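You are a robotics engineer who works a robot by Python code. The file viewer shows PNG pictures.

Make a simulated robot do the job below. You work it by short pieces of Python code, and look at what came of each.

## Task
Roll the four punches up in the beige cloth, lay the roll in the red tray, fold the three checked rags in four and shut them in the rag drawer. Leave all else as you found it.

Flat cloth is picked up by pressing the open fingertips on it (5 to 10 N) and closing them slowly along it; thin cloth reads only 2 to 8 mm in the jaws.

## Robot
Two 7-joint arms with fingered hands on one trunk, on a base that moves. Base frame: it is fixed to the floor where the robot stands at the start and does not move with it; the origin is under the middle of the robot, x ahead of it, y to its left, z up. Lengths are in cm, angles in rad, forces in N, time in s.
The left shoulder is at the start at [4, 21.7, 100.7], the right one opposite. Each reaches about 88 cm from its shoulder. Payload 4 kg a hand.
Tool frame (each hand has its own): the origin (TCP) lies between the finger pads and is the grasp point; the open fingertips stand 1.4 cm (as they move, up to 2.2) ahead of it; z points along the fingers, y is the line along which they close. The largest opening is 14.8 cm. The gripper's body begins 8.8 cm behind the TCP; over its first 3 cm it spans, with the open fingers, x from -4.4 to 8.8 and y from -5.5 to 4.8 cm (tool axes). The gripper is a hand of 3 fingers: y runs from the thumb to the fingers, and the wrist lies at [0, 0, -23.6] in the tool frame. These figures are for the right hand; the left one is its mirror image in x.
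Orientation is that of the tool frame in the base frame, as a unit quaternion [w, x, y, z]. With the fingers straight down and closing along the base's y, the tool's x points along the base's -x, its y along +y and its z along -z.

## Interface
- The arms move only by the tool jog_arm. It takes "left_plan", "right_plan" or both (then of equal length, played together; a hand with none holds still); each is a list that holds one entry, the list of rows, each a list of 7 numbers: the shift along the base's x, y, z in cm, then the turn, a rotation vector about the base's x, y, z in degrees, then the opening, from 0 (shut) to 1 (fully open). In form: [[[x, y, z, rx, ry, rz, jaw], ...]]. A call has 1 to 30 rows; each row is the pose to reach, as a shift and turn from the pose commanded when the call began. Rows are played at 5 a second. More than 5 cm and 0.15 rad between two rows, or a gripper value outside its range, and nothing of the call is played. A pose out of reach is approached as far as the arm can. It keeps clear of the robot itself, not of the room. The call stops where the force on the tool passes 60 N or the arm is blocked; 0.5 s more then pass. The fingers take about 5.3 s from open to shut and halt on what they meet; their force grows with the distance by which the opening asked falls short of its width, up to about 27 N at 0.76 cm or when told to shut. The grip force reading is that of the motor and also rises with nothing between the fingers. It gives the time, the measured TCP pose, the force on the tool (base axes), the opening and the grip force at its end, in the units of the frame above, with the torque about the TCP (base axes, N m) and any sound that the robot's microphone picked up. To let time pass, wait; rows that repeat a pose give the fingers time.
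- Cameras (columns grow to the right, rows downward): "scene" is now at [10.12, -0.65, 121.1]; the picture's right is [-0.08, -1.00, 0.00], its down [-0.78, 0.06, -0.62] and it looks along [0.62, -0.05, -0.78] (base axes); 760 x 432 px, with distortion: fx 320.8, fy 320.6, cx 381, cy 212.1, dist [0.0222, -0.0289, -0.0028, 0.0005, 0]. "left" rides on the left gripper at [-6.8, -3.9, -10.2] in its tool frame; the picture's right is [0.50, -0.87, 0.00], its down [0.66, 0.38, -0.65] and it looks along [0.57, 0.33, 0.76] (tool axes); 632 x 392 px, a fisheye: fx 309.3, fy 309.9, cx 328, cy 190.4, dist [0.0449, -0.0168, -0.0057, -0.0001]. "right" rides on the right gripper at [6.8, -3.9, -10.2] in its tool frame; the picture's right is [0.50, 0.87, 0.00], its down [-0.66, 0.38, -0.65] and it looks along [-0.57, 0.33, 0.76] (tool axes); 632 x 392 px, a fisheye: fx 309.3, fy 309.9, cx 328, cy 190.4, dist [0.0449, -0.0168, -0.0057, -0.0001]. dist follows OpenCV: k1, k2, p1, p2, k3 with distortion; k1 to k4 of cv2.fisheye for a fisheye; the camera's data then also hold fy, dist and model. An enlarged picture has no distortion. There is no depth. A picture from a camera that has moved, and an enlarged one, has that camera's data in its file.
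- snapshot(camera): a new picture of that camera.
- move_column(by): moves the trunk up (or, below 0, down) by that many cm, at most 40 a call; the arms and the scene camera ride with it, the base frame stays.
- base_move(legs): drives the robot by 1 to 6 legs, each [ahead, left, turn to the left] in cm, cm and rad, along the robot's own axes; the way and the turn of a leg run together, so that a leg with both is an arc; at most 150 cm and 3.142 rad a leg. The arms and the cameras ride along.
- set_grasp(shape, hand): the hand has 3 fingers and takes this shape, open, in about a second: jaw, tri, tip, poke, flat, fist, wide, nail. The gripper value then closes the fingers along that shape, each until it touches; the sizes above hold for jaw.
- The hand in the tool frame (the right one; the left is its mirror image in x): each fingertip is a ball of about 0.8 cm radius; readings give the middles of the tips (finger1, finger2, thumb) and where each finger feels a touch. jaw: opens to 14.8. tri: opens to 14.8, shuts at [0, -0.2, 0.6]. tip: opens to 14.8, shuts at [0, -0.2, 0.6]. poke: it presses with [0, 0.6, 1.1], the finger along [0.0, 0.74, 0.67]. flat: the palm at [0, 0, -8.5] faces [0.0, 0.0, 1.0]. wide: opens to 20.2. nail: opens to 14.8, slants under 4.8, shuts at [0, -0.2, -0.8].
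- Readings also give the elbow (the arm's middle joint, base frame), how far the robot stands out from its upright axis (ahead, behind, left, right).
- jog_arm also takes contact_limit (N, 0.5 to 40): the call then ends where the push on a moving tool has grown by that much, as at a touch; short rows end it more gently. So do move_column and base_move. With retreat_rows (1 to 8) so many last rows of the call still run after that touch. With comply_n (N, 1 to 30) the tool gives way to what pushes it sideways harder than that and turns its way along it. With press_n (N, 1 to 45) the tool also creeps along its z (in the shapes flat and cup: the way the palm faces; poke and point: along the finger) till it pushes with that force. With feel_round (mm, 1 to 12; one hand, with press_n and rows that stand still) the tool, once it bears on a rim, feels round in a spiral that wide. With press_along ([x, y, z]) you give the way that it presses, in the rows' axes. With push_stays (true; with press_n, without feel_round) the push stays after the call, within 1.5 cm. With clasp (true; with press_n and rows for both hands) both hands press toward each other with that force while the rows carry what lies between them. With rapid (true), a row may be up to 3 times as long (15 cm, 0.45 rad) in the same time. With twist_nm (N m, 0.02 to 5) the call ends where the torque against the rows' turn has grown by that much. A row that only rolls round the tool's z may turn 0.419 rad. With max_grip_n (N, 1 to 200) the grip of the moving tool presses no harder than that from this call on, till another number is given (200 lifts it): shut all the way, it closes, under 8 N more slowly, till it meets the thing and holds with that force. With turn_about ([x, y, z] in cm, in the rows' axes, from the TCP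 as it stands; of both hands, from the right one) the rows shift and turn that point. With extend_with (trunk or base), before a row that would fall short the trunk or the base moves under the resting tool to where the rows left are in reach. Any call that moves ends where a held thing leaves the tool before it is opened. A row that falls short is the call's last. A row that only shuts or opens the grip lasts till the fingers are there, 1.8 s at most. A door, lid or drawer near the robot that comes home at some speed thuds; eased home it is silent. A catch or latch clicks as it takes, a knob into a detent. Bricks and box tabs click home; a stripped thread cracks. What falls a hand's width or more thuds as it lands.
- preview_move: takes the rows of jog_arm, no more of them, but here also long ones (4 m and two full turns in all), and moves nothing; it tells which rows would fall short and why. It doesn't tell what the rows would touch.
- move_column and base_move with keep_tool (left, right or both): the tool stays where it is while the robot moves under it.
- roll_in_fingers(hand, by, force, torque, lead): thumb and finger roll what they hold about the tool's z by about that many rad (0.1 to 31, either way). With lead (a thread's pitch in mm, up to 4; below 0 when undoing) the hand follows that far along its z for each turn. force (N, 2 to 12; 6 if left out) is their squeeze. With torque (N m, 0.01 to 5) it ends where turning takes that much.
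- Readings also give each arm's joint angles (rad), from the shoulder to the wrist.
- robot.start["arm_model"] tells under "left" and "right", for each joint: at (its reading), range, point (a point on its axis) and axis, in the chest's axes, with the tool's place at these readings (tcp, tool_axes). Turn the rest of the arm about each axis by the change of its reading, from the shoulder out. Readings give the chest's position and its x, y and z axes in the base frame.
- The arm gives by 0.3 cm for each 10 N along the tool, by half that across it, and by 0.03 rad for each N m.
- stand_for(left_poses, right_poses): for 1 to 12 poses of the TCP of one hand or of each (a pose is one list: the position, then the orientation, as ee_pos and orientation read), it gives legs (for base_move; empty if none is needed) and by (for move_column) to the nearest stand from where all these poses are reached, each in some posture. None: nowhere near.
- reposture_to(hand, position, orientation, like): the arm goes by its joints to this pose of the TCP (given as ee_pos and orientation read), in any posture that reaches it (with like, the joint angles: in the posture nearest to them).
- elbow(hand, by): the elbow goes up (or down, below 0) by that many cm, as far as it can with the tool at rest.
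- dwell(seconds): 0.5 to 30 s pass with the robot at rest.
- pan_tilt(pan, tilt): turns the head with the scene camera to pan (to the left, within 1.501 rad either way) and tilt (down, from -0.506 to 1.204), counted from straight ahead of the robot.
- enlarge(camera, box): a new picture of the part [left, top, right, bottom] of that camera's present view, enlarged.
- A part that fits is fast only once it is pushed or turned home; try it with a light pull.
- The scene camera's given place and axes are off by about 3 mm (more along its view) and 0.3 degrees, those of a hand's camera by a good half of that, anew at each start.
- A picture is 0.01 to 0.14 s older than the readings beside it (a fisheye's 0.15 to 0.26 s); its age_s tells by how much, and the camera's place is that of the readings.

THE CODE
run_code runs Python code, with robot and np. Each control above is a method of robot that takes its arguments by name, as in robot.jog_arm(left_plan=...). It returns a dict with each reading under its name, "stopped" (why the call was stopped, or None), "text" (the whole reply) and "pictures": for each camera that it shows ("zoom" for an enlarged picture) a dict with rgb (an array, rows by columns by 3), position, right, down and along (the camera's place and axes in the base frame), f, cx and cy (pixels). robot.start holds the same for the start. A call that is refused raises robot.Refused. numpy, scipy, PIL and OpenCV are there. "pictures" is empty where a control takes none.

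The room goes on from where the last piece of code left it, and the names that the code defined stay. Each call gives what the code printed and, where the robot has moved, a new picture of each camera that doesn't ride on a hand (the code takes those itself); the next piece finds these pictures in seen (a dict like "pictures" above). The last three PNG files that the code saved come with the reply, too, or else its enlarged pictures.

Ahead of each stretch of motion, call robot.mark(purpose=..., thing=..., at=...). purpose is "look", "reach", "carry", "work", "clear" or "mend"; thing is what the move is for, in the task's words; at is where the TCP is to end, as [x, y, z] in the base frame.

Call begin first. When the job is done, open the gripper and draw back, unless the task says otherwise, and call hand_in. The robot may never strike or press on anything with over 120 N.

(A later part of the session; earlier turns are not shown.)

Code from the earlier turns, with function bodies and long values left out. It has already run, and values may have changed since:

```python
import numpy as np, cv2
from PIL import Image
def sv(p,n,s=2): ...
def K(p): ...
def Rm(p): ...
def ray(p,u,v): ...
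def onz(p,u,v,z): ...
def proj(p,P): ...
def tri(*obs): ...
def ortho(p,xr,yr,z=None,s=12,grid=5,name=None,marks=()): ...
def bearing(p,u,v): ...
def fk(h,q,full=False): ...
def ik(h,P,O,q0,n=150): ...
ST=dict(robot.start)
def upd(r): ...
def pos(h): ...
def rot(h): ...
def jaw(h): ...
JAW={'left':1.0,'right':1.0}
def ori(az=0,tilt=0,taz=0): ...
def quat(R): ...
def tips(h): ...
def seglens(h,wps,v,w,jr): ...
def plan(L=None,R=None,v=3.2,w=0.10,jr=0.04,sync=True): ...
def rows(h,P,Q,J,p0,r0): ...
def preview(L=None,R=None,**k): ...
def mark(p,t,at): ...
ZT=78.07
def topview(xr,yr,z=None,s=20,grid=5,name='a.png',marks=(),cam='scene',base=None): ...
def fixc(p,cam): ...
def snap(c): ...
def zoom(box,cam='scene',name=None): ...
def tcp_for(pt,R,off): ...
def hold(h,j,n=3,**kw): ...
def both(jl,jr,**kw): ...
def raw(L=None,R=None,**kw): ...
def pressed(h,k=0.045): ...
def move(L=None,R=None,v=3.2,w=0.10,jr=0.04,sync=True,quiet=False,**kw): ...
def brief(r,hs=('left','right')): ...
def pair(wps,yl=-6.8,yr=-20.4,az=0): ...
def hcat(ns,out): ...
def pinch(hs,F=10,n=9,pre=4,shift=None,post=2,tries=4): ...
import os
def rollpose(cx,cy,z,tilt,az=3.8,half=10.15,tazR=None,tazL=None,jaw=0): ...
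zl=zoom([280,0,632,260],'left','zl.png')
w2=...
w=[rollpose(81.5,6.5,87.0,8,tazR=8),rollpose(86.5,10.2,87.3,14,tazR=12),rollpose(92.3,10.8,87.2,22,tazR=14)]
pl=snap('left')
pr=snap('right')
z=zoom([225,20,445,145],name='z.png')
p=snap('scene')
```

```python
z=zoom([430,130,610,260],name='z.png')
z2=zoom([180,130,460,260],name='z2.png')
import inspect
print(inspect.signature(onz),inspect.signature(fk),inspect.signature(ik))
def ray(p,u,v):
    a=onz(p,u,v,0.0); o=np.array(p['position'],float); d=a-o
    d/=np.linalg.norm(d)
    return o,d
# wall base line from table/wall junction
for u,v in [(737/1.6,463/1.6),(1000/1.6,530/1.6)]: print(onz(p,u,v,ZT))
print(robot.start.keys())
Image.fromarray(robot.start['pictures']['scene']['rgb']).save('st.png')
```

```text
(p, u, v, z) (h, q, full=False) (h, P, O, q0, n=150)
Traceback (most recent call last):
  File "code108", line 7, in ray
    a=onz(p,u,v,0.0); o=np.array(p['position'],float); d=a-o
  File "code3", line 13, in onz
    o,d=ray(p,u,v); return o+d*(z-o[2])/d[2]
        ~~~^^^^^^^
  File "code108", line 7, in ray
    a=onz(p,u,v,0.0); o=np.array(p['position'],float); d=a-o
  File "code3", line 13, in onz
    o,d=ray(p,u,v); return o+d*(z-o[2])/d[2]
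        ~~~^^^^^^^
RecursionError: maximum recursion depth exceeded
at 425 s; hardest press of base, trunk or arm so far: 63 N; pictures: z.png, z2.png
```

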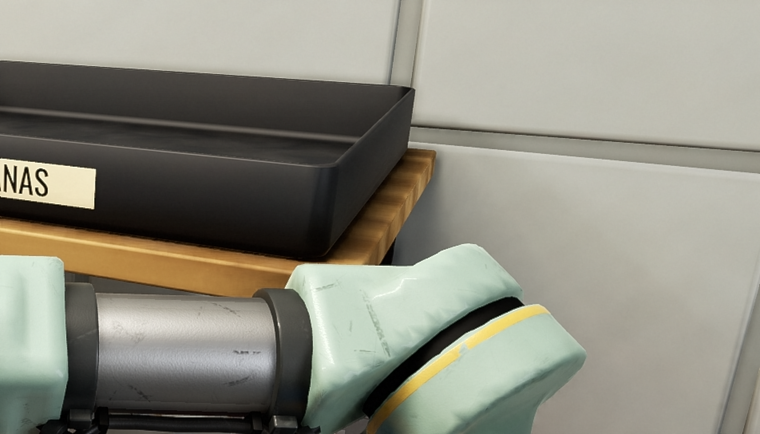

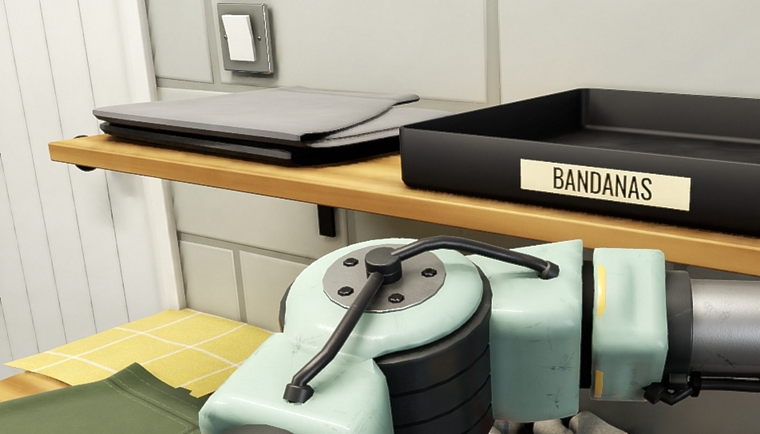

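```python
import cv2
def ray(p,u,v):
    K=np.array([[p['f'],0,p['cx']],[0,p.get('fy',p['f']),p['cy']],[0,0,1.]])
    x=np.array([[[u,v]]],float)
    if p.get('model')=='fisheye': n=cv2.fisheye.undistortPoints(x,K,np.array(p['dist'],float).reshape(4,1))[0,0]
    elif 'dist' in p: n=cv2.undistortPoints(x,K,np.array(p['dist'],float))[0,0]
    else: n=np.array([(u-p['cx'])/K[0,0],(v-p['cy'])/K[1,1]])
    d=Rm(p).T@np.r_[n,1.]; return np.array(p['position'],float),d/np.linalg.norm(d)
print(proj(pl,onz(pl,100,100,ZT)),proj(p,onz(p,100,400,ZT)))
W=[onz(p,737/1.6,463/1.6,ZT),onz(p,1150/1.6,580/1.6,ZT)];print(W)
def onplane(p,u,v,P0,n):
    o,d=ray(p,u,v);return o+d*np.dot(np.array(P0)-o,n)/np.dot(d,n)
n=np.array([np.cos(0.066),np.sin(0.066),0])
for wx in (107,109,111):
    B=onplane(z,437,150,[wx,29,0],n);zs=B[2]
    print(wx,'back corner',B.round(1),'right edge',onz(z,372,248,zs).round(1),'front edge',onz(z,290,275,zs).round(1),onz(z,0,233,zs).round(1),onz(z2,50,143,zs).round(1),
      'under',onplane(z,240,292,onz(z,240,268,zs),n).round(1))
def chestR(): return np.array(ST['chest axes']).T
def armpts(h,q=None):
    q=ST[h+'_joint angles'] if q is None else q
    P,O,pts,ax=fk(h,q,True);C=np.array(ST['chest position']);R=chestR()
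    return np.vstack([pts,P])@R.T+C
print(armpts('left').round(1))
Image.fromarray(robot.start['pictures']['scene']['rgb']).save('st.png')
```

```text
[ 99.99455206 100.01866564] [100.06291057 399.9857868 ]
[array([107.95694242,  32.51238726,  78.07      ]), array([109.80238518, -20.9737061 ,  78.07      ])]
107 back corner [107.8  17.3 112.1] right edge [ 80.9  15.3 112.1] front edge [ 74.7  17.2 112.1] [ 73.6  30.8 112.1] [ 70.6  90.  112.1] under [ 74.5  19.2 111. ]
109 back corner [109.8  17.6 111.7] right edge [ 82.2  15.6 111.7] front edge [ 75.8  17.5 111.7] [ 74.7  31.4 111.7] [ 71.6  92.1 111.7] under [ 75.6  19.6 110.6]
111 back corner [111.7  17.9 111.4] right edge [ 83.5  15.8 111.4] front edge [ 76.9  17.8 111.4] [ 75.8  32.1 111.4] [ 72.7  94.3 111.4] under [ 76.7  19.9 110.3]
[[ 23.8  15.4 100.3]
 [ 23.4  22.4 100.3]
 [ 33.2  26.4 103.1]
 [ 57.3  33.  109.5]
 [ 64.5  27.  110.2]
 [ 74.5  11.  109.9]
 [ 75.1  11.1 104.4]
 [ 76.9  11.4  86.4]]
at 425 s; hardest press of base, trunk or arm so far: 63 N; pictures: st.png
```

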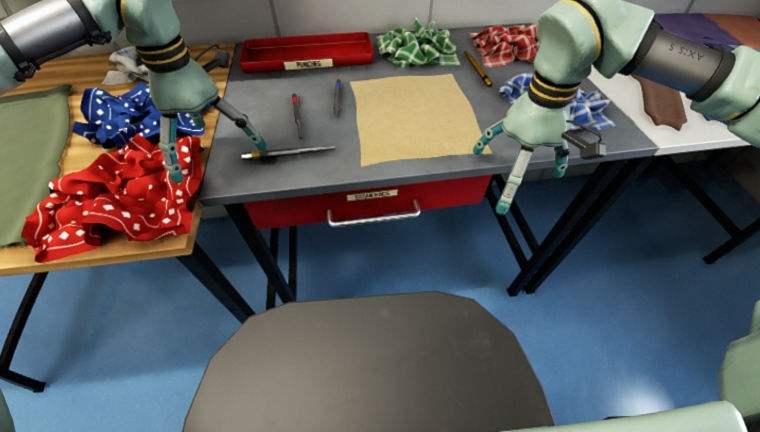

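```python
A=armpts('left')
def raydist(p,u,v,X):
    o,d=ray(p,u,v);w=X-o;return np.linalg.norm(w-d*np.dot(w,d))
print('housing',[round(raydist(z,u,v,A[5]),1) for u,v in[(470,243),(585,352),(540,305)]])
mid=A[4]+(A[5]-A[4])*0.6
print('forearm',round(raydist(z,300,263,A[4]+(A[5]-A[4])*0.62),1),'elbow',round(raydist(z2,390,238,A[3]),1),round(raydist(z2,580,240,A[4]),1))
def rp2(cx,cy,zz,tl,tr,tazR=12,half=10.1,dl=0,dr=0,jaw=0):
    a=np.radians(3.8);u=np.array([-np.sin(a),np.cos(a),0]);c=np.array([cx,cy,zz])
    return (c+half*u,ori(-23.8+dl,tl,3.8),jaw),(c-half*u,ori(36.2+dr,tr,tazR),jaw)
w=[rp2(79.5,2.8,87.0,25,14,8),rp2(83,7.5,87.3,47,22,10),rp2(87,10.3,87.3,54,26),rp2(92.0,10.8,87.2,56,30,14)]
w2=[rp2(94.3,10.9,86.6,56,33,14),rp2(95.5,11,85.2,54,35,15),rp2(98.6,11.2,83.6,50,38,16)]
r=preview(L=[a[0] for a in w+w2],R=[a[1] for a in w+w2],v=1.5);print(r.keys())
for a in w+w2: print(a[0][0].round(1),(a[0][0]+a[0][1].apply([0,0,-23.6])).round(1))
```

```text
housing [np.float64(4.6), np.float64(4.8), np.float64(3.9)]
forearm 3.8 elbow 5.4 3.9
20 rows: every row is in reach
left fingertips at the last pose, as now bent (base frame): [[98.0, 22.0, 83.4], [97.6, 20.8, 82.9], [98.7, 20.9, 84.2]]
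right fingertips at the last pose, as now bent (base frame): [[99.6, 0.3, 83.4], [98.7, 1.4, 83.2], [99.9, 1.7, 84.0]]
dict_keys(['stopped', 'text', 'every row is in reach', 'left fingertips at the last pose, as now bent (base frame)', 'right fingertips at the last pose, as now bent (base frame)', 'pictures'])
[78.8 12.9 87. ] [ 68.9  12.2 108.4]
[82.3 17.6 87.3] [ 65.1  16.4 103.4]
[86.3 20.4 87.3] [ 67.3  19.1 101.2]
[91.3 20.9 87.2] [ 71.8  19.6 100.4]
[93.6 21.  86.6] [74.1 19.7 99.8]
[94.8 21.1 85.2] [75.8 19.8 99.1]
[97.9 21.3 83.6] [79.9 20.1 98.8]
at 427 s; hardest press of base, trunk or arm so far: 63 N; pictures: scene
```

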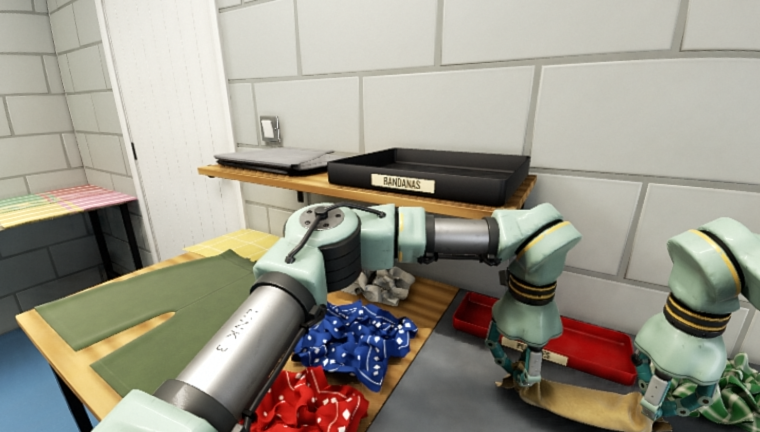

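```python
mark('look','tray and shelf',list(pos('left')))
upd(robot.pan_tilt(pan=0.1,tilt=0.6))
w=[rp2(79.5,2.8,87.0,25,14,8),rp2(83,7.5,87.3,45,22,10),rp2(86.5,10.2,87.3,50,26)]
mark('carry','roll',list(w[-1][0][0].round(1)))
r=move(L=[a[0] for a in w],R=[a[1] for a in w],v=1.5,w=0.08)
print(armpts('left').round(1))
pl=snap('left'); pr=snap('right')
sv(pl,'l.png',1.5); sv(pr,'r.png',1.5)
z=zoom([270,150,490,285],name='z.png')
```

```text
hardest press of base, trunk or arm so far: 63 N | stops so far: 2
l t 431.6 pos [85.82, 20.35, 87.31] F [0.0, -0.6, -6.1] w 1.67 g 26.3 tipz [87.26 86.62 87.83]
r t 431.6 pos [87.18, 0.22, 87.25] F [-0.4, -0.2, -1.3] w 1.65 g 27.5 tipz [87.09 86.91 87.4 ]
[[ 23.8  15.4 100.3]
 [ 23.4  22.4 100.3]
 [ 31.8  29.3 102. ]
 [ 53.2  43.1 105.8]
 [ 59.6  36.2 105.1]
 [ 67.4  19.2 102.8]
 [ 71.6  19.4  99.3]
 [ 85.4  20.4  87.7]]
at 433 s; hardest press of base, trunk or arm so far: 63 N; pictures: scene, l.png, r.png, z.png
```

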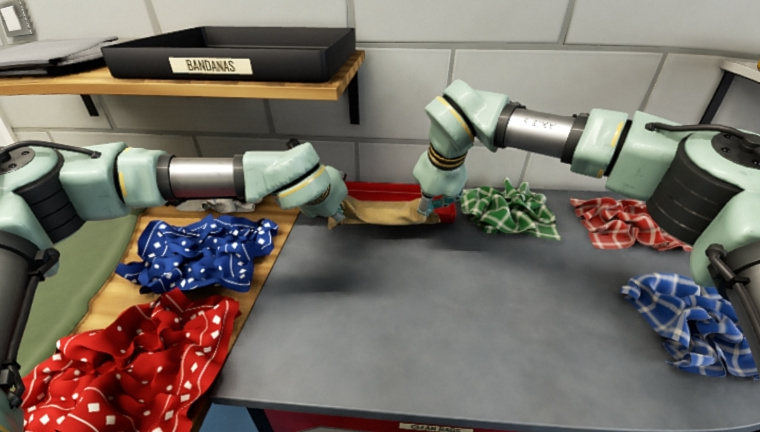

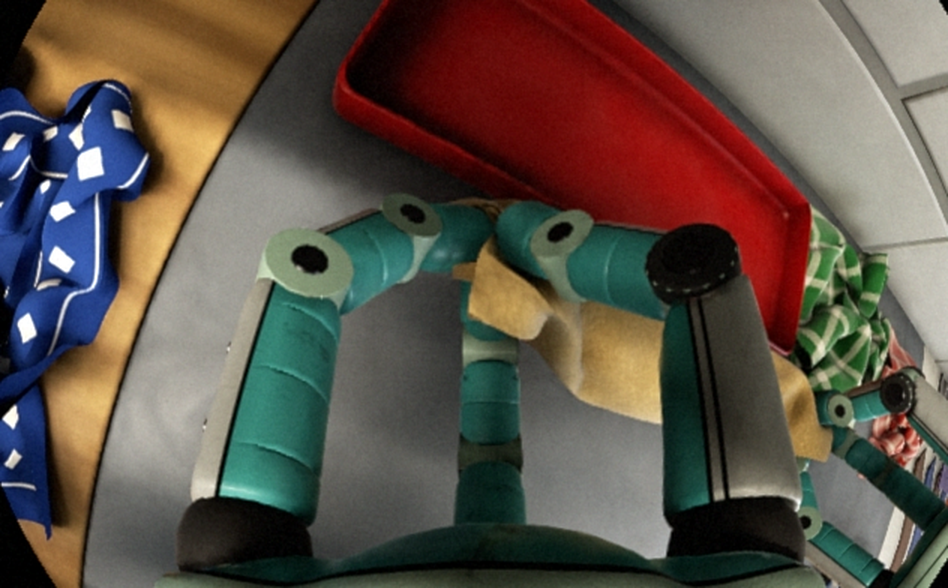

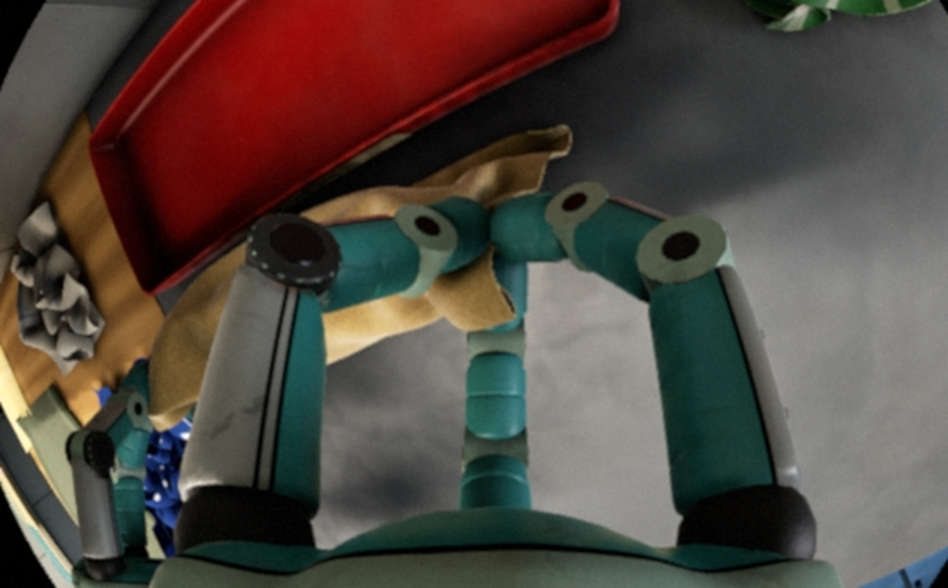

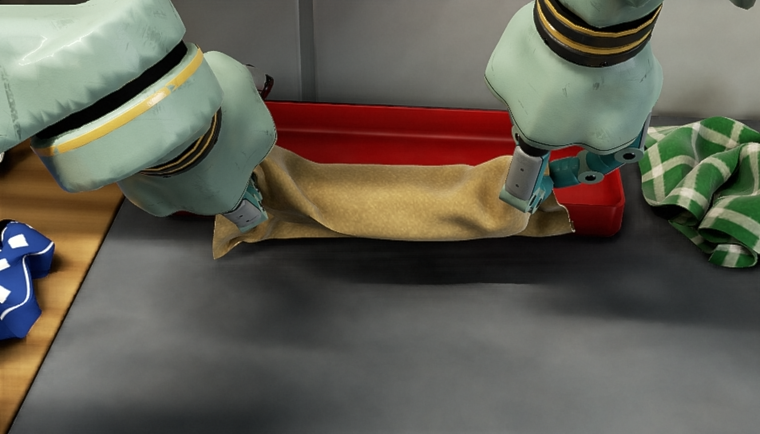

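```python
w=[rp2(92.0,10.8,87.0,51,30,14),rp2(94.6,10.9,86.4,50,33,14)]
mark('carry','roll',list(w[-1][0][0].round(1)))
r=move(L=[a[0] for a in w],R=[a[1] for a in w],v=1.0,w=0.08)
print(armpts('left').round(1)[3:])
pl=snap('left'); pr=snap('right')
sv(pl,'l.png',1.5); sv(pr,'r.png',1.5)
z=zoom([280,140,480,260],name='z.png')
```

```text
hardest press of base, trunk or arm so far: 63 N | stops so far: 2
l t 435.4 pos [93.95, 20.97, 86.36] F [0.5, -0.3, -6.6] w 1.67 g 27.2 tipz [86.31 85.67 86.89]
r t 435.4 pos [95.36, 0.82, 86.41] F [-0.2, -0.1, -1.5] w 1.65 g 26.4 tipz [86.25 86.   86.66]
[[ 55.7  39.6 103.5]
 [ 63.6  34.5 103.2]
 [ 75.4  19.8 101.8]
 [ 79.7  20.1  98.3]
 [ 93.6  20.9  86.8]]
at 436 s; hardest press of base, trunk or arm so far: 63 N; pictures: scene, l.png, r.png, z.png
```

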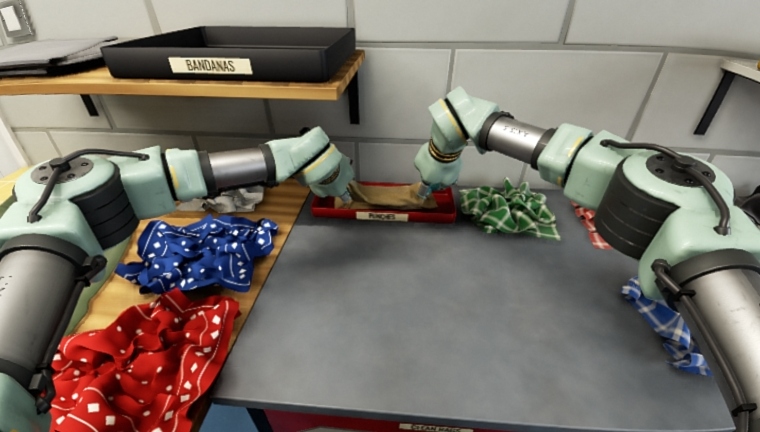

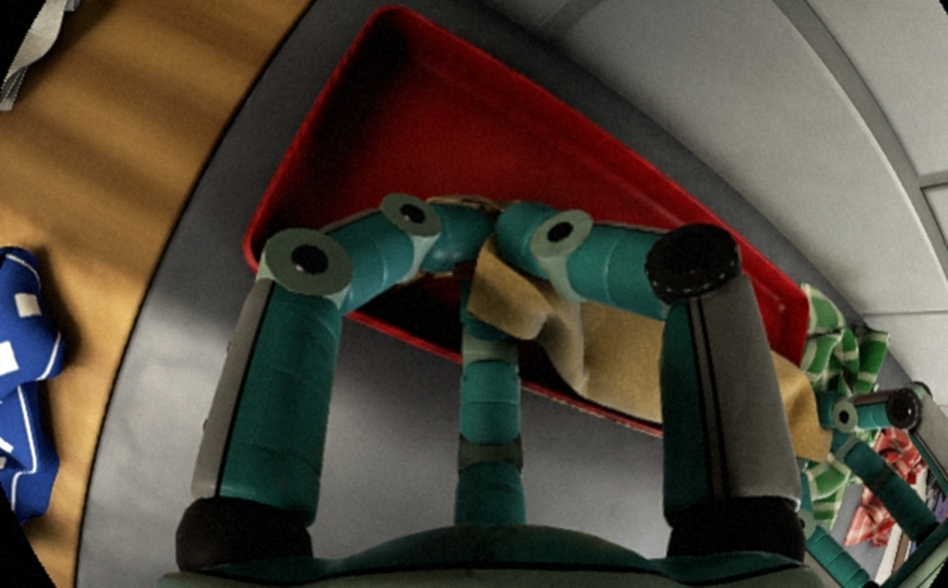

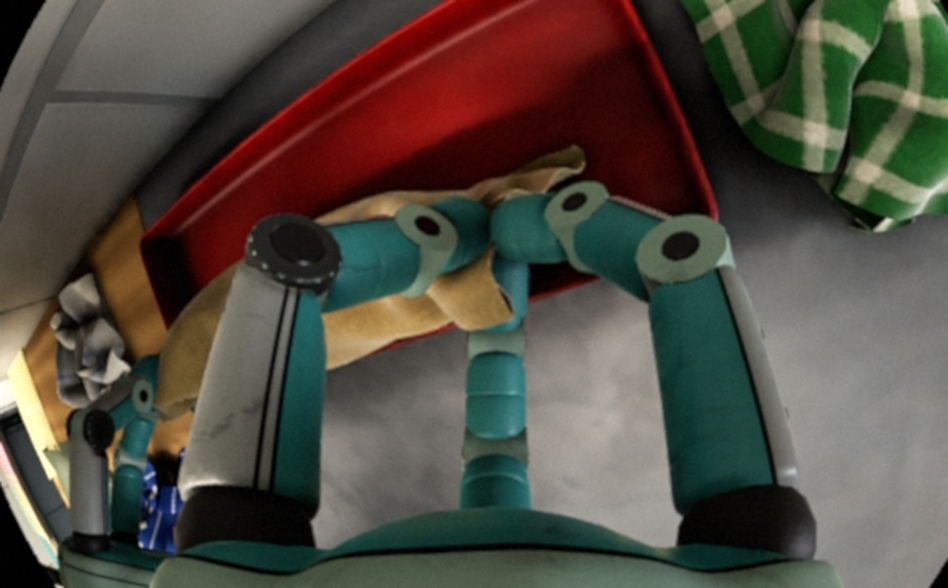

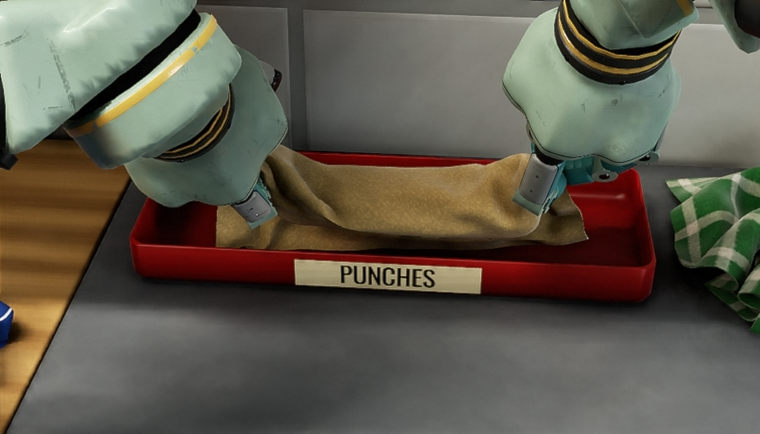

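```python
print([onz(z,430,248,zz).round(1) for zz in (81,82,83,84)])
w=[rp2(95.2,11,84.7,48,34,15,dl=5,dr=-3),rp2(97.6,11.1,83.6,47,38,16,dl=15,dr=-9),rp2(99.2,11.2,82.3,46,41,16,dl=25,dr=-15)]
r=preview(L=[a[0] for a in w],R=[a[1] for a in w],v=0.8)
assert 'every row is in reach' in r['text']
mark('carry','roll',list(w[-1][0][0].round(1)))
r=move(L=[a[0] for a in w],R=[a[1] for a in w],v=0.8,w=0.08)
print(armpts('left').round(1)[3:])
pl=snap('left'); pr=snap('right')
sv(pl,'l.png',1.5); sv(pr,'r.png',1.5)
z=zoom([280,140,480,260],name='z.png')
```

```text
[array([93.2,  8.3, 81. ]), array([91.7,  8.1, 82. ]), array([90.3,  7.9, 83. ]), array([88.8,  7.8, 84. ])]
9 rows: every row is in reach
left fingertips at the last pose, as now bent (base frame): [[98.4, 22.0, 82.0], [98.4, 20.5, 81.8], [99.4, 21.3, 82.9]]
right fingertips at the last pose, as now bent (base frame): [[99.9, 0.2, 82.0], [99.3, 1.5, 82.0], [100.5, 1.4, 82.8]]
hardest press of base, trunk or arm so far: 63 N | stops so far: 2
l t 439.4 pos [98.5, 21.26, 82.39] F [0.0, 0.3, -4.1] w 1.67 g 27.3 tipz [82.08 81.93 82.95]
r t 439.4 pos [99.84, 1.08, 82.43] F [-1.4, -1.8, 1.6] w 1.65 g 26.5 tipz [82.12 82.03 82.86]
[[57.7 35.3 99.5]
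 [66.5 32.  99.4]
 [81.1 20.1 99.1]
 [85.1 20.3 95.3]
 [98.1 21.2 82.8]]
at 440 s; hardest press of base, trunk or arm so far: 63 N; pictures: scene, l.png, r.png, z.png
```

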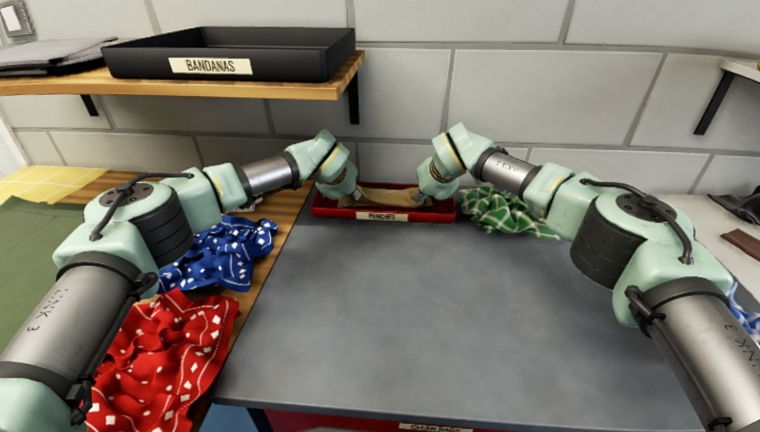

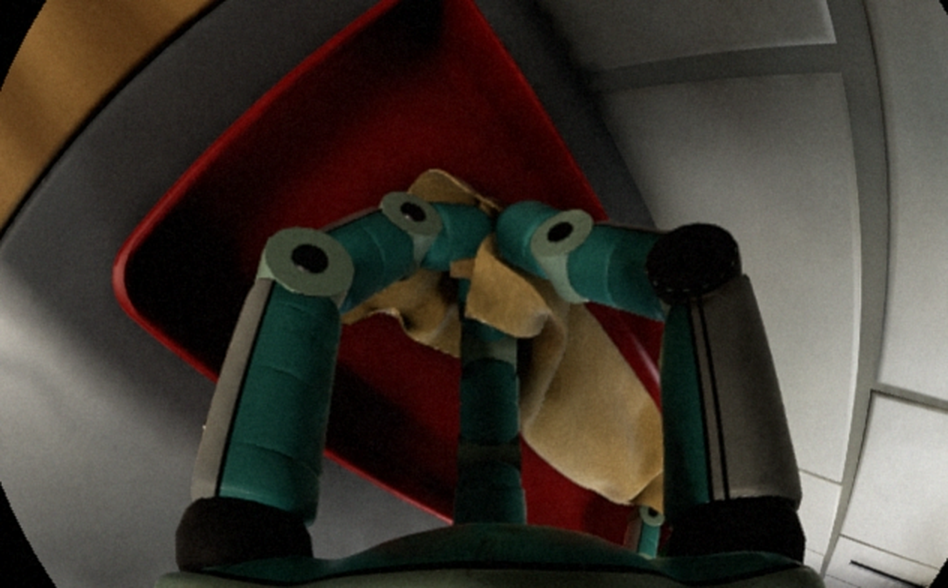

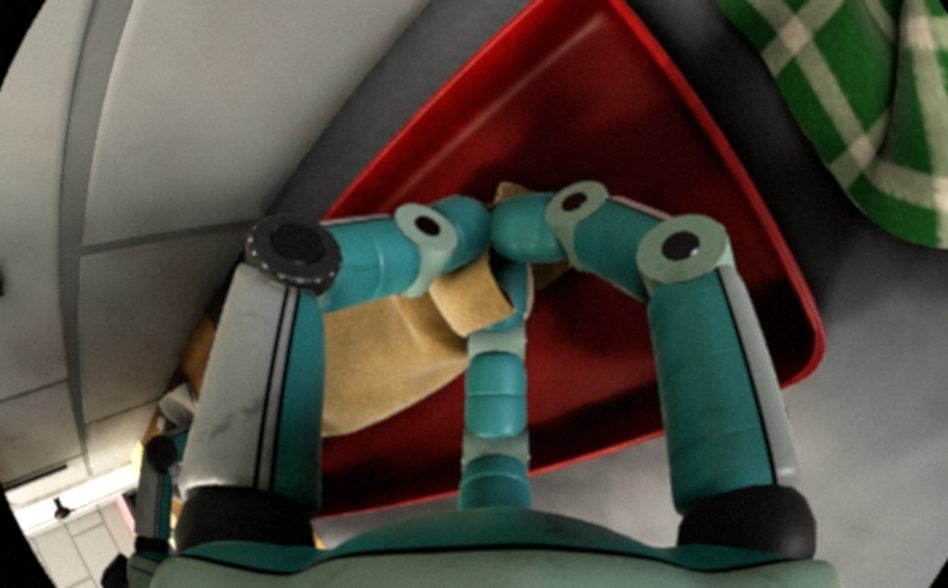

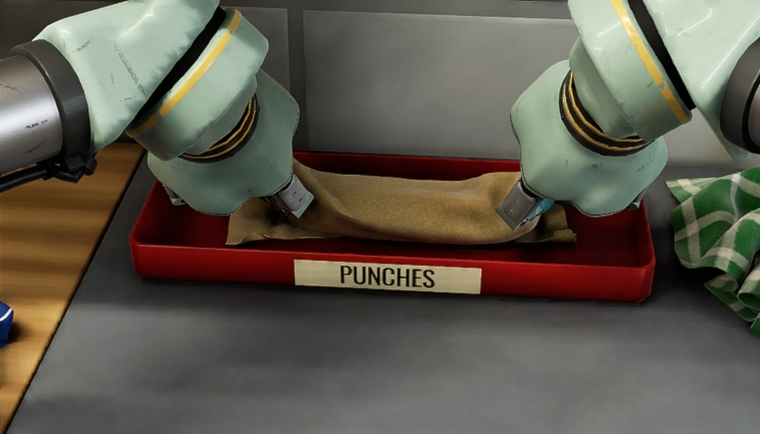

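```python
mark('clear','roll',[89,22.5,88])
JAW['left']=JAW['right']=0.1
w=[rp2(99.3,11.2,82.1,46,41,16,dl=25,dr=-15,half=10.4,jaw=0.2),rp2(98.4,11.2,83.4,47,41,16,dl=25,dr=-15,half=11.6,jaw=0.25),rp2(90,10.8,87.5,51,40,16,dl=25,dr=-15,half=12.5,jaw=0.28)]
r=move(L=[w[0][0]+(4,),w[1][0]+(3,),w[2][0]],R=[w[0][1]+(4,),w[1][1]+(3,),w[2][1]],v=1.8,w=0.08)
print(armpts('left').round(1)[3:])
pl=snap('left'); pr=snap('right')
sv(pl,'l.png',1.5); sv(pr,'r.png',1.5)
z=zoom([300,160,470,240],name='z.png')
```

```text
hardest press of base, trunk or arm so far: 63 N | stops so far: 2
l t 443.6 pos [89.22, 23.28, 87.52] F [1.3, 0.8, -3.6] w 3.89 g 0.0 tipz [86.12 85.97 89.35]
r t 443.6 pos [90.73, -1.69, 87.41] F [-0.3, -2.0, 1.6] w 3.92 g 0.1 tipz [86.21 85.89 88.71]
[[ 53.   43.8 102.8]
 [ 60.3  37.9 102.9]
 [ 70.4  22.  102.6]
 [ 74.7  22.2  99.2]
 [ 88.8  23.2  87.9]]
at 444 s; hardest press of base, trunk or arm so far: 63 N; pictures: scene, l.png, r.png, z.png
```

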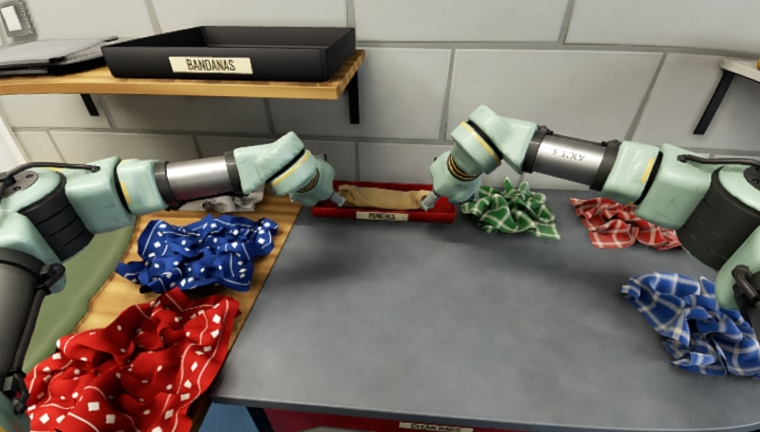

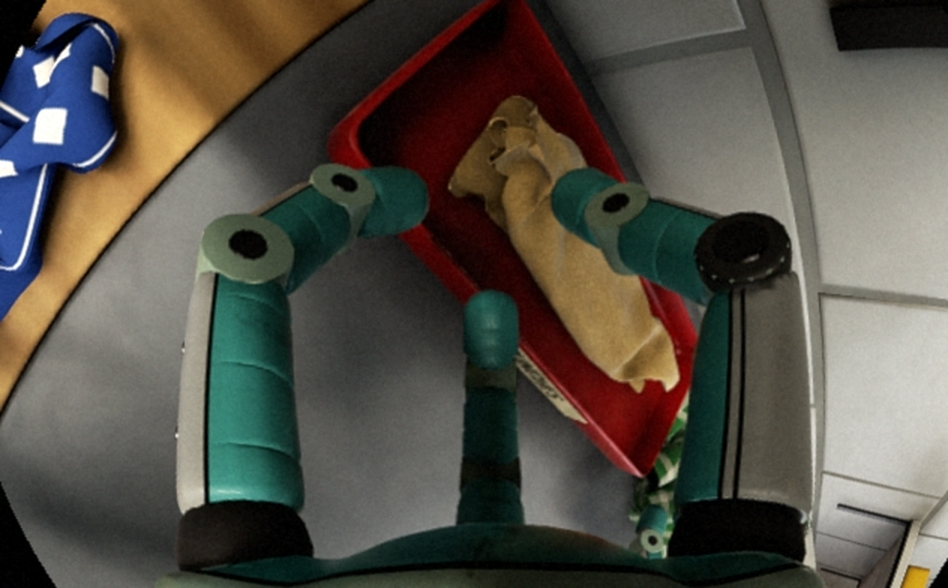

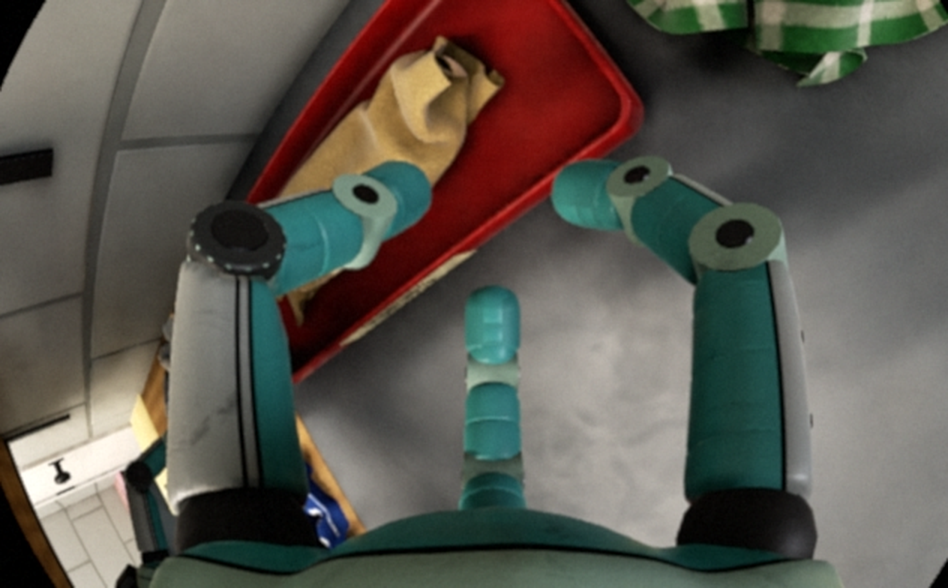

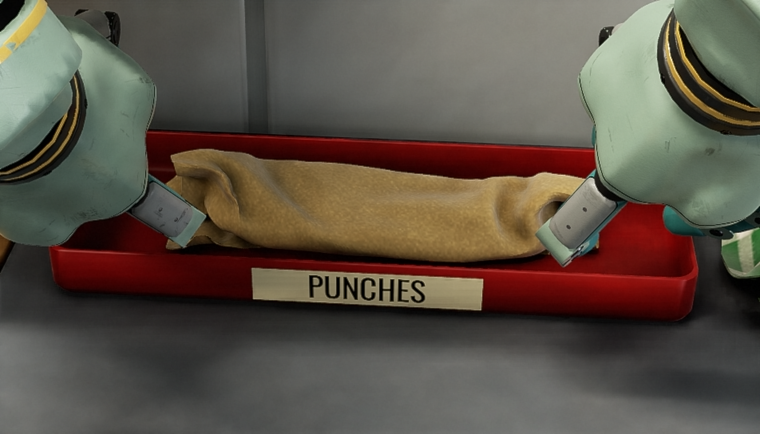

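```python
zl=zoom([270,40,480,280],'left','a.png'); zr=zoom([160,10,370,220],'right','b.png')
hcat(['a.png','b.png'],'c.png'); os.remove('a.png'); os.remove('b.png')
ps=snap('scene')
zs=zoom([640,30,760,150],name='z.png')
for u,v in [(697,133),(727,60),(721,65)]: print(onplane(ps,u,v,[108.5,29,0],n).round(1))
for u,v in [(365,50),(354,123)]: print(onplane(ps,u,v,[108.5,29,0],n).round(1))
print(onz(ps,337,86,111.8))
zz,_=topview((55,115),(-65,-2),ZT+0.5,14,5,'d.png')
```

```text
[114.5 -61.   95.3]
[114.4 -59.6 111.5]
[114.3 -58.8 110.5]
[109.3  17.4 111.7]
[109.1  20.6  95.2]
[ 76.89198893  14.96232364 111.8       ]
at 444 s; hardest press of base, trunk or arm so far: 63 N; pictures: c.png, z.png, d.png
```

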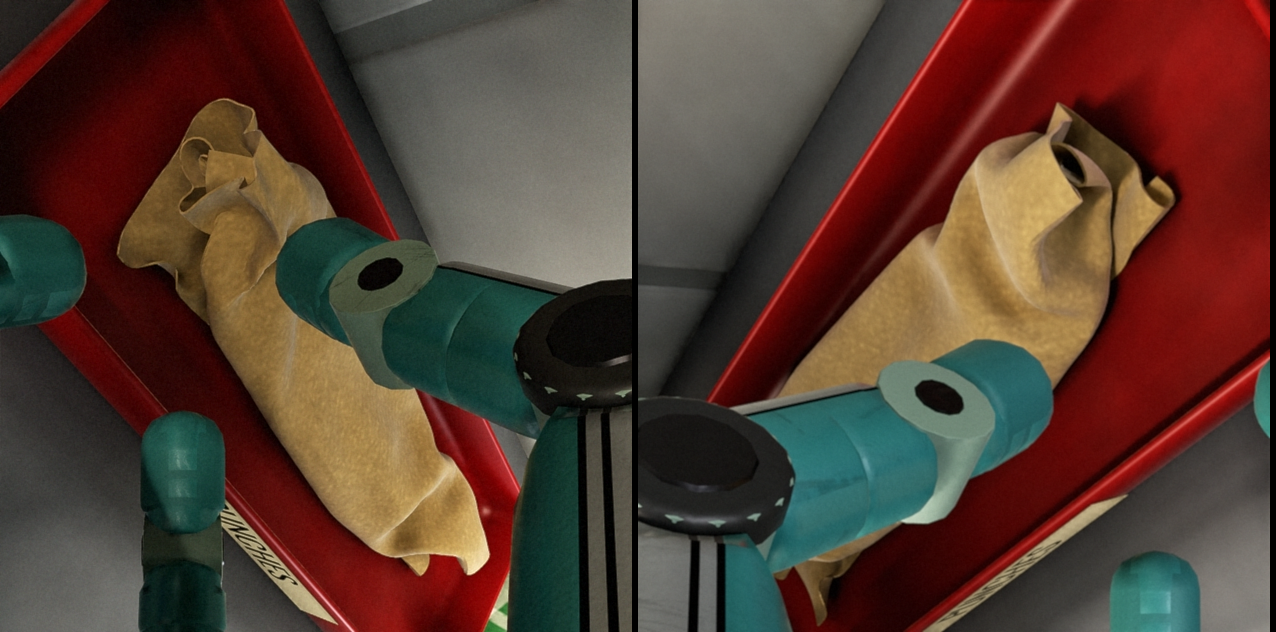

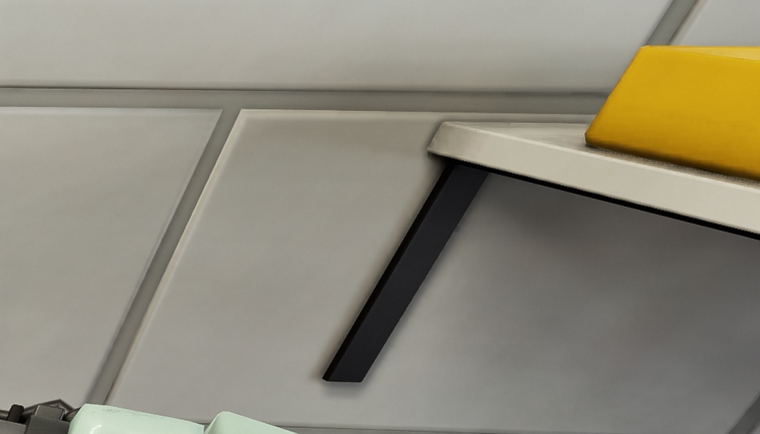

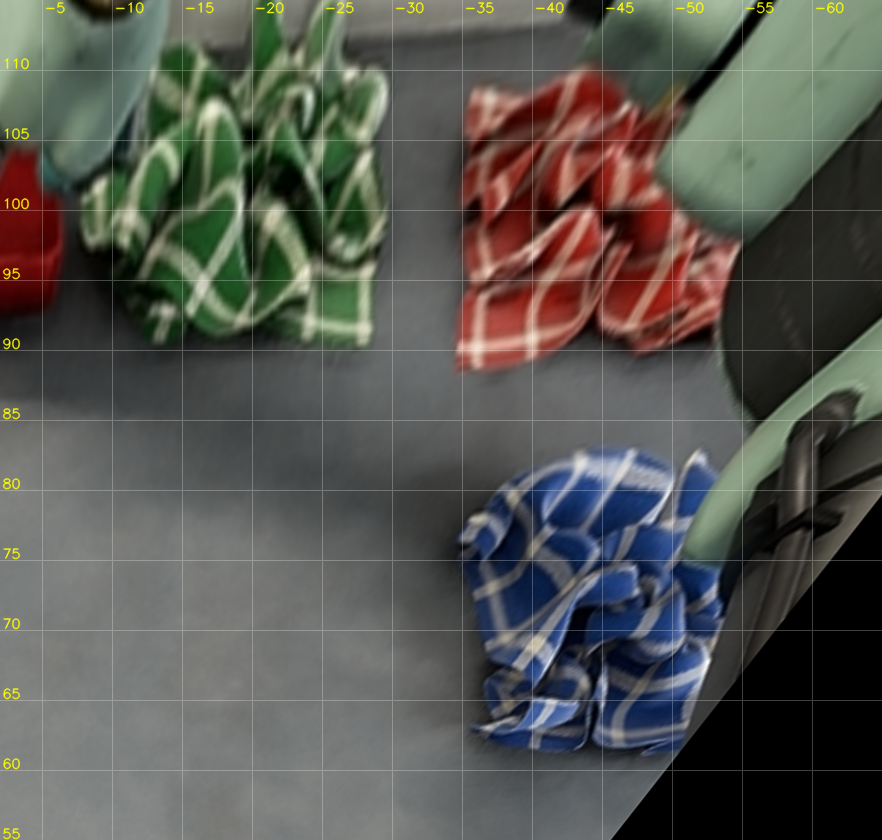

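```python
def shelfclear(h,A=None):
    A=armpts(h) if A is None else A
    out=[]
    for lo,hi in(([74,14.5,109.3],[115,95,118]),([77,-130,109.3],[118,-59,118])):
        d=1e9
        for i,rad in((2,5),(3,5),(4,4.5),(5,5)):
            for t in np.linspace(0,1,8):
                X=A[i]*(1-t)+A[i+1]*t; d=min(d,np.linalg.norm(X-np.clip(X,lo,hi))-rad)
        out.append(round(d,1))
    return out
mark('reach','blue checked rag',[66,-27,90])
r=move(L=[([78,20,88.5],ori(0,42,0),0.3),([62,12,90],ori(0,10,0),0.3)],R=[([78,-10,89],ori(10,25,0),0.3),([60,-19,90],ori(0,5,0),0.3)],v=3.2)
upd(robot.pan_tilt(pan=0,tilt=0.9))
print(shelfclear('left'),ST['left_elbow'],ST['right_elbow'])
r=upd(robot.base_move(legs=[[0,-31,0.007],[2.3,-9,0]]));print(r['stopped'],ST['robot x, y, heading'],ST['stands out'])
print(pos('left'),pos('right'),shelfclear('right'),ST['right_elbow'])
zz,_=topview((52,90),(-64,-28),ZT+0.5,22,2,'d.png')
pl=snap('left'); pr=snap('right')
sv(pl,'a.png',1); sv(pr,'b.png',1)
hcat(['a.png','b.png'],'c.png'); os.remove('a.png'); os.remove('b.png')
```

```text
hardest press of base, trunk or arm so far: 63 N | stops so far: 2
l t 447.5 pos [62.0, 11.91, 89.9] F [-0.5, 0.0, -1.1] w 4.25 g 0.1 tipz [89.   89.   89.81]
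r t 447.5 pos [60.02, -19.1, 90.04] F [0.5, 0.4, 0.6] w 4.2 g 0.1 tipz [89.18 89.2  89.7 ]
[np.float64(10.9), np.float64(68.3)] [54.0, 39.5, 110.6] [50.5, -45.9, 110.5]
None [25.77, -40.27, 0.072] [48.0, 28.0, 43.0, 54.0]
[ 66.72 -28.13  89.92] [ 65.24 -59.12  90.06] [np.float64(69.4), np.float64(8.8)] [56.2, -86.1, 110.6]
at 452 s; hardest press of base, trunk or arm so far: 63 N; pictures: scene, d.png, c.png
```

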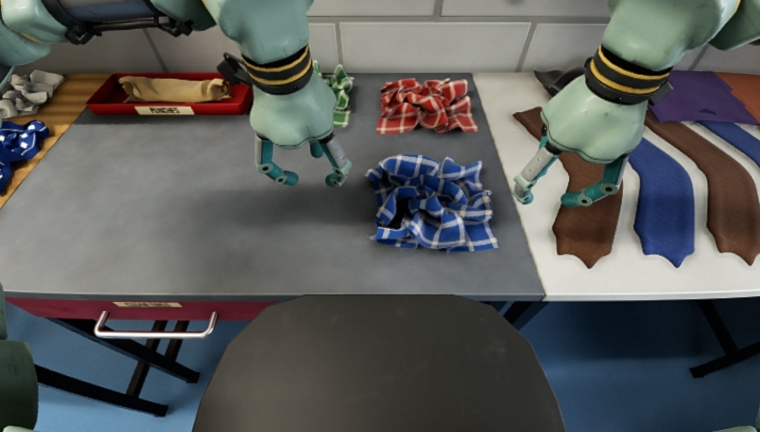

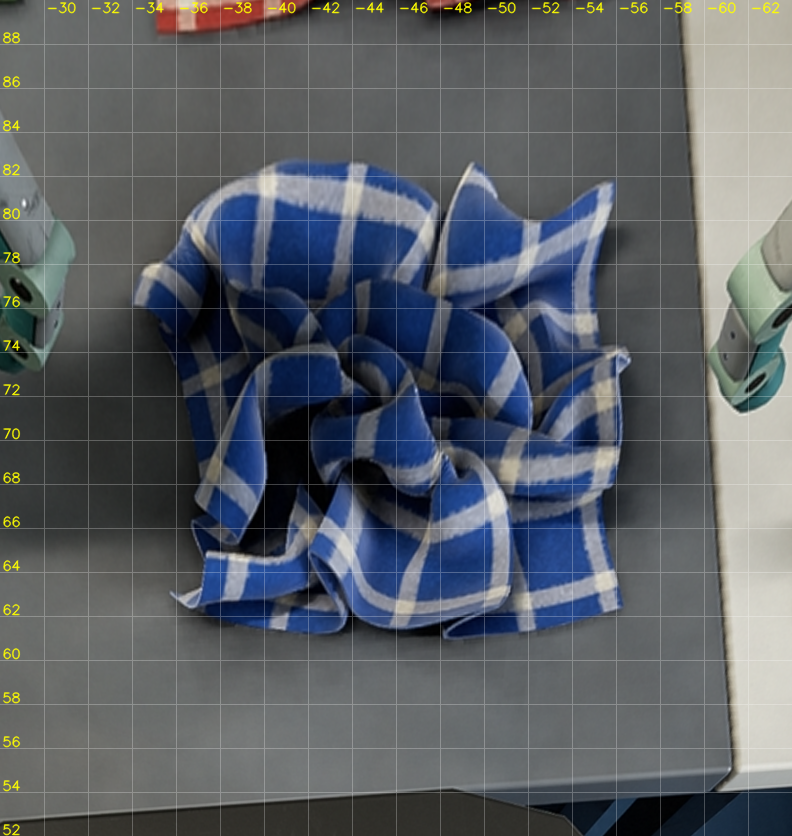

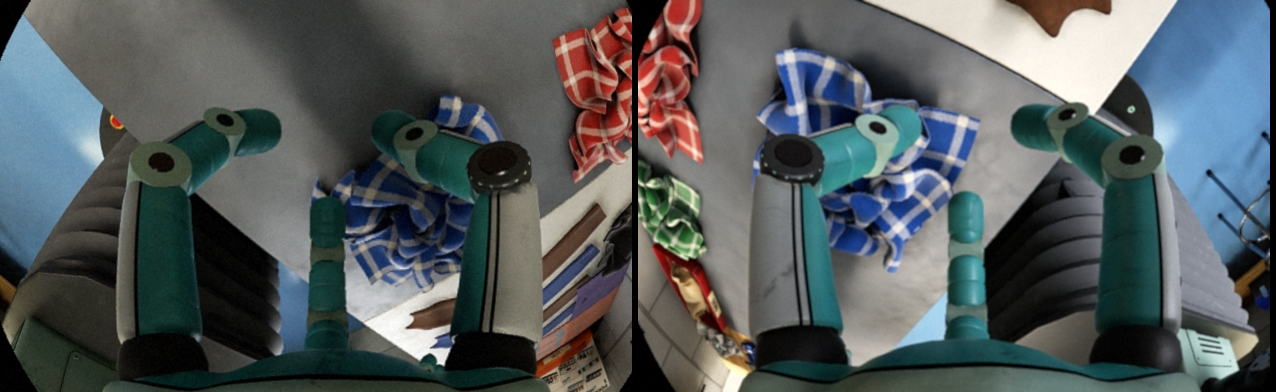

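```python
z=zoom([355,185,455,260],name='z.png')
zl=zoom([290,150,400,260],'left','zl.png')
```

```text
at 452 s; hardest press of base, trunk or arm so far: 63 N; pictures: z.png, zl.png
```

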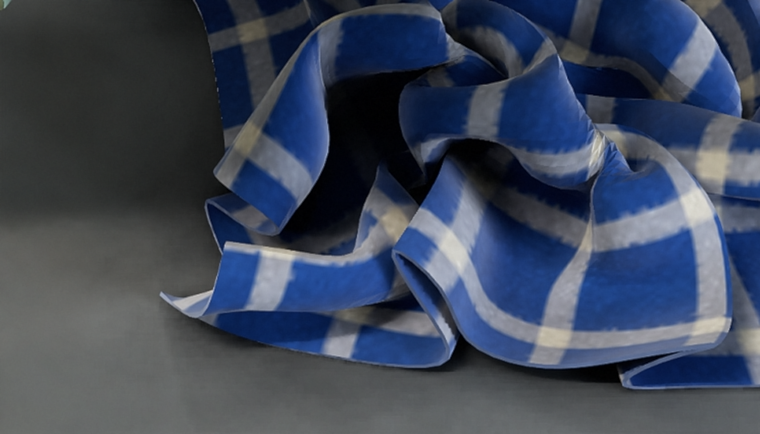

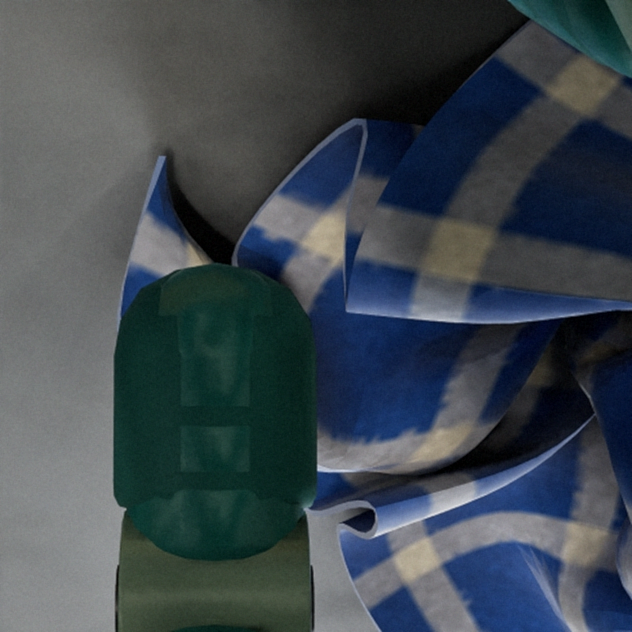

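```python
print('tip',tri((z,161,293),(zl,163,156)))
print('fold2',tri((z,207,203),(zl,360,120)))
print('fold3',tri((z,278,235),(zl,348,312)))
print('ridge end',tri((z,225,243),(zl,235,262)))
print('near fold',tri((z,395,252),(zl,342,527)))
for uv in [(215,325),(330,358),(440,366)]: print(onz(z,*uv,ZT+0.2).round(1))
zr=zoom([240,90,380,210],'right','zr.png')
ortho(zr,(56,72),(-62,-46),ZT+0.2,30,2,'d.png');
```

```text
tip (array([ 63.38, -35.67,  78.03]), [0.07, 0.07])
fold2 (array([ 66.34, -36.71,  78.34]), [0.06, 0.06])
fold3 (array([ 64.58, -38.9 ,  79.56]), [0.04, 0.04])
ridge end (array([ 63.8 , -37.23,  79.67]), [0.33, 0.33])
near fold (array([ 62.85, -41.83,  81.14]), [0.23, 0.23])
[ 62.3 -37.3  78.3]
[ 61.5 -40.5  78.3]
[ 61.5 -43.4  78.3]
at 452 s; hardest press of base, trunk or arm so far: 63 N; pictures: zr.png, d.png
```

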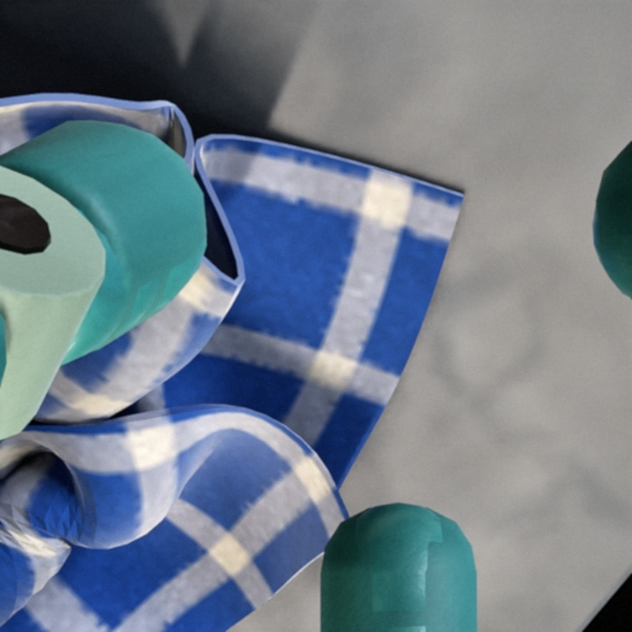

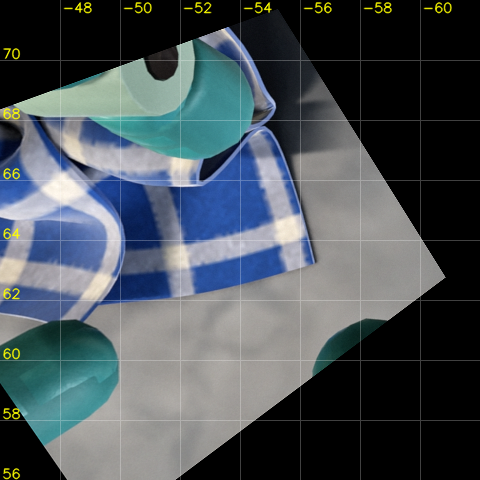

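```python
mark('reach','blue checked rag',[63.2,-37.5,79.6])
r=move(L=[([63.4,-36.8,84],ori(18),0.23),([63.2,-37.5,79.65],ori(20),0.22,4)],R=[([64.4,-54.6,84],ori(-4),0.27),([64.3,-54.3,79.6],ori(-4),0.27,4)],v=2.2)
mark('work','blue checked rag',[63.2,-37.5,79.2])
r=pinch(['left','right'],n=9)
pl=snap('left'); pr=snap('right')
sv(pl,'l.png',1.5); sv(pr,'r.png',1.5)
```

```text
hardest press of base, trunk or arm so far: 63 N | stops so far: 2
l t 454.8 pos [63.15, -37.62, 79.78] F [0.3, -0.3, 2.9] w 3.23 g 0.1 tipz [79.13 79.19 79.17]
r t 454.8 pos [64.33, -54.34, 79.7] F [1.1, 0.1, 3.1] w 4.09 g 0.0 tipz [79.14 79.13 79.13]
STOPPED: stopped in row 5 (right hand): the held thing left the tool; the commanded pose is now the measured one
hardest press of base, trunk or arm so far: 63 N | stops so far: 2
l t 456.7 pos [63.16, -37.53, 79.38] F [0.2, -0.3, 2.1] w 2.29 g 8.1 tipz [79.21 79.18 79.08]
r t 456.7 pos [64.26, -54.27, 79.62] F [-0.6, -1.0, 12.9] w 3.37 g 0.1 tipz [79.06 79.13 78.96]
hardest press of base, trunk or arm so far: 63 N | stops so far: 2
l t 460.7 pos [63.18, -37.56, 79.39] F [-0.3, -0.1, 9.8] w 1.43 g 26.8 tipz [79.06 79.11 79.1 ]
r t 460.7 pos [64.4, -54.29, 79.2] F [2.0, 0.6, 10.2] w 1.87 g 26.6 tipz [79.15 79.2  79.01]
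left [[-0.74, 0.24, 0.33], [0.75, 0.61, 0.28], [-0.02, -0.88, 0.29]]
right [[0.65, 0.3, 0.05], [-0.29, 0.62, 0.0], [-0.05, -0.94, 0.2]]
at 461 s; hardest press of base, trunk or arm so far: 63 N; pictures: scene, l.png, r.png
```

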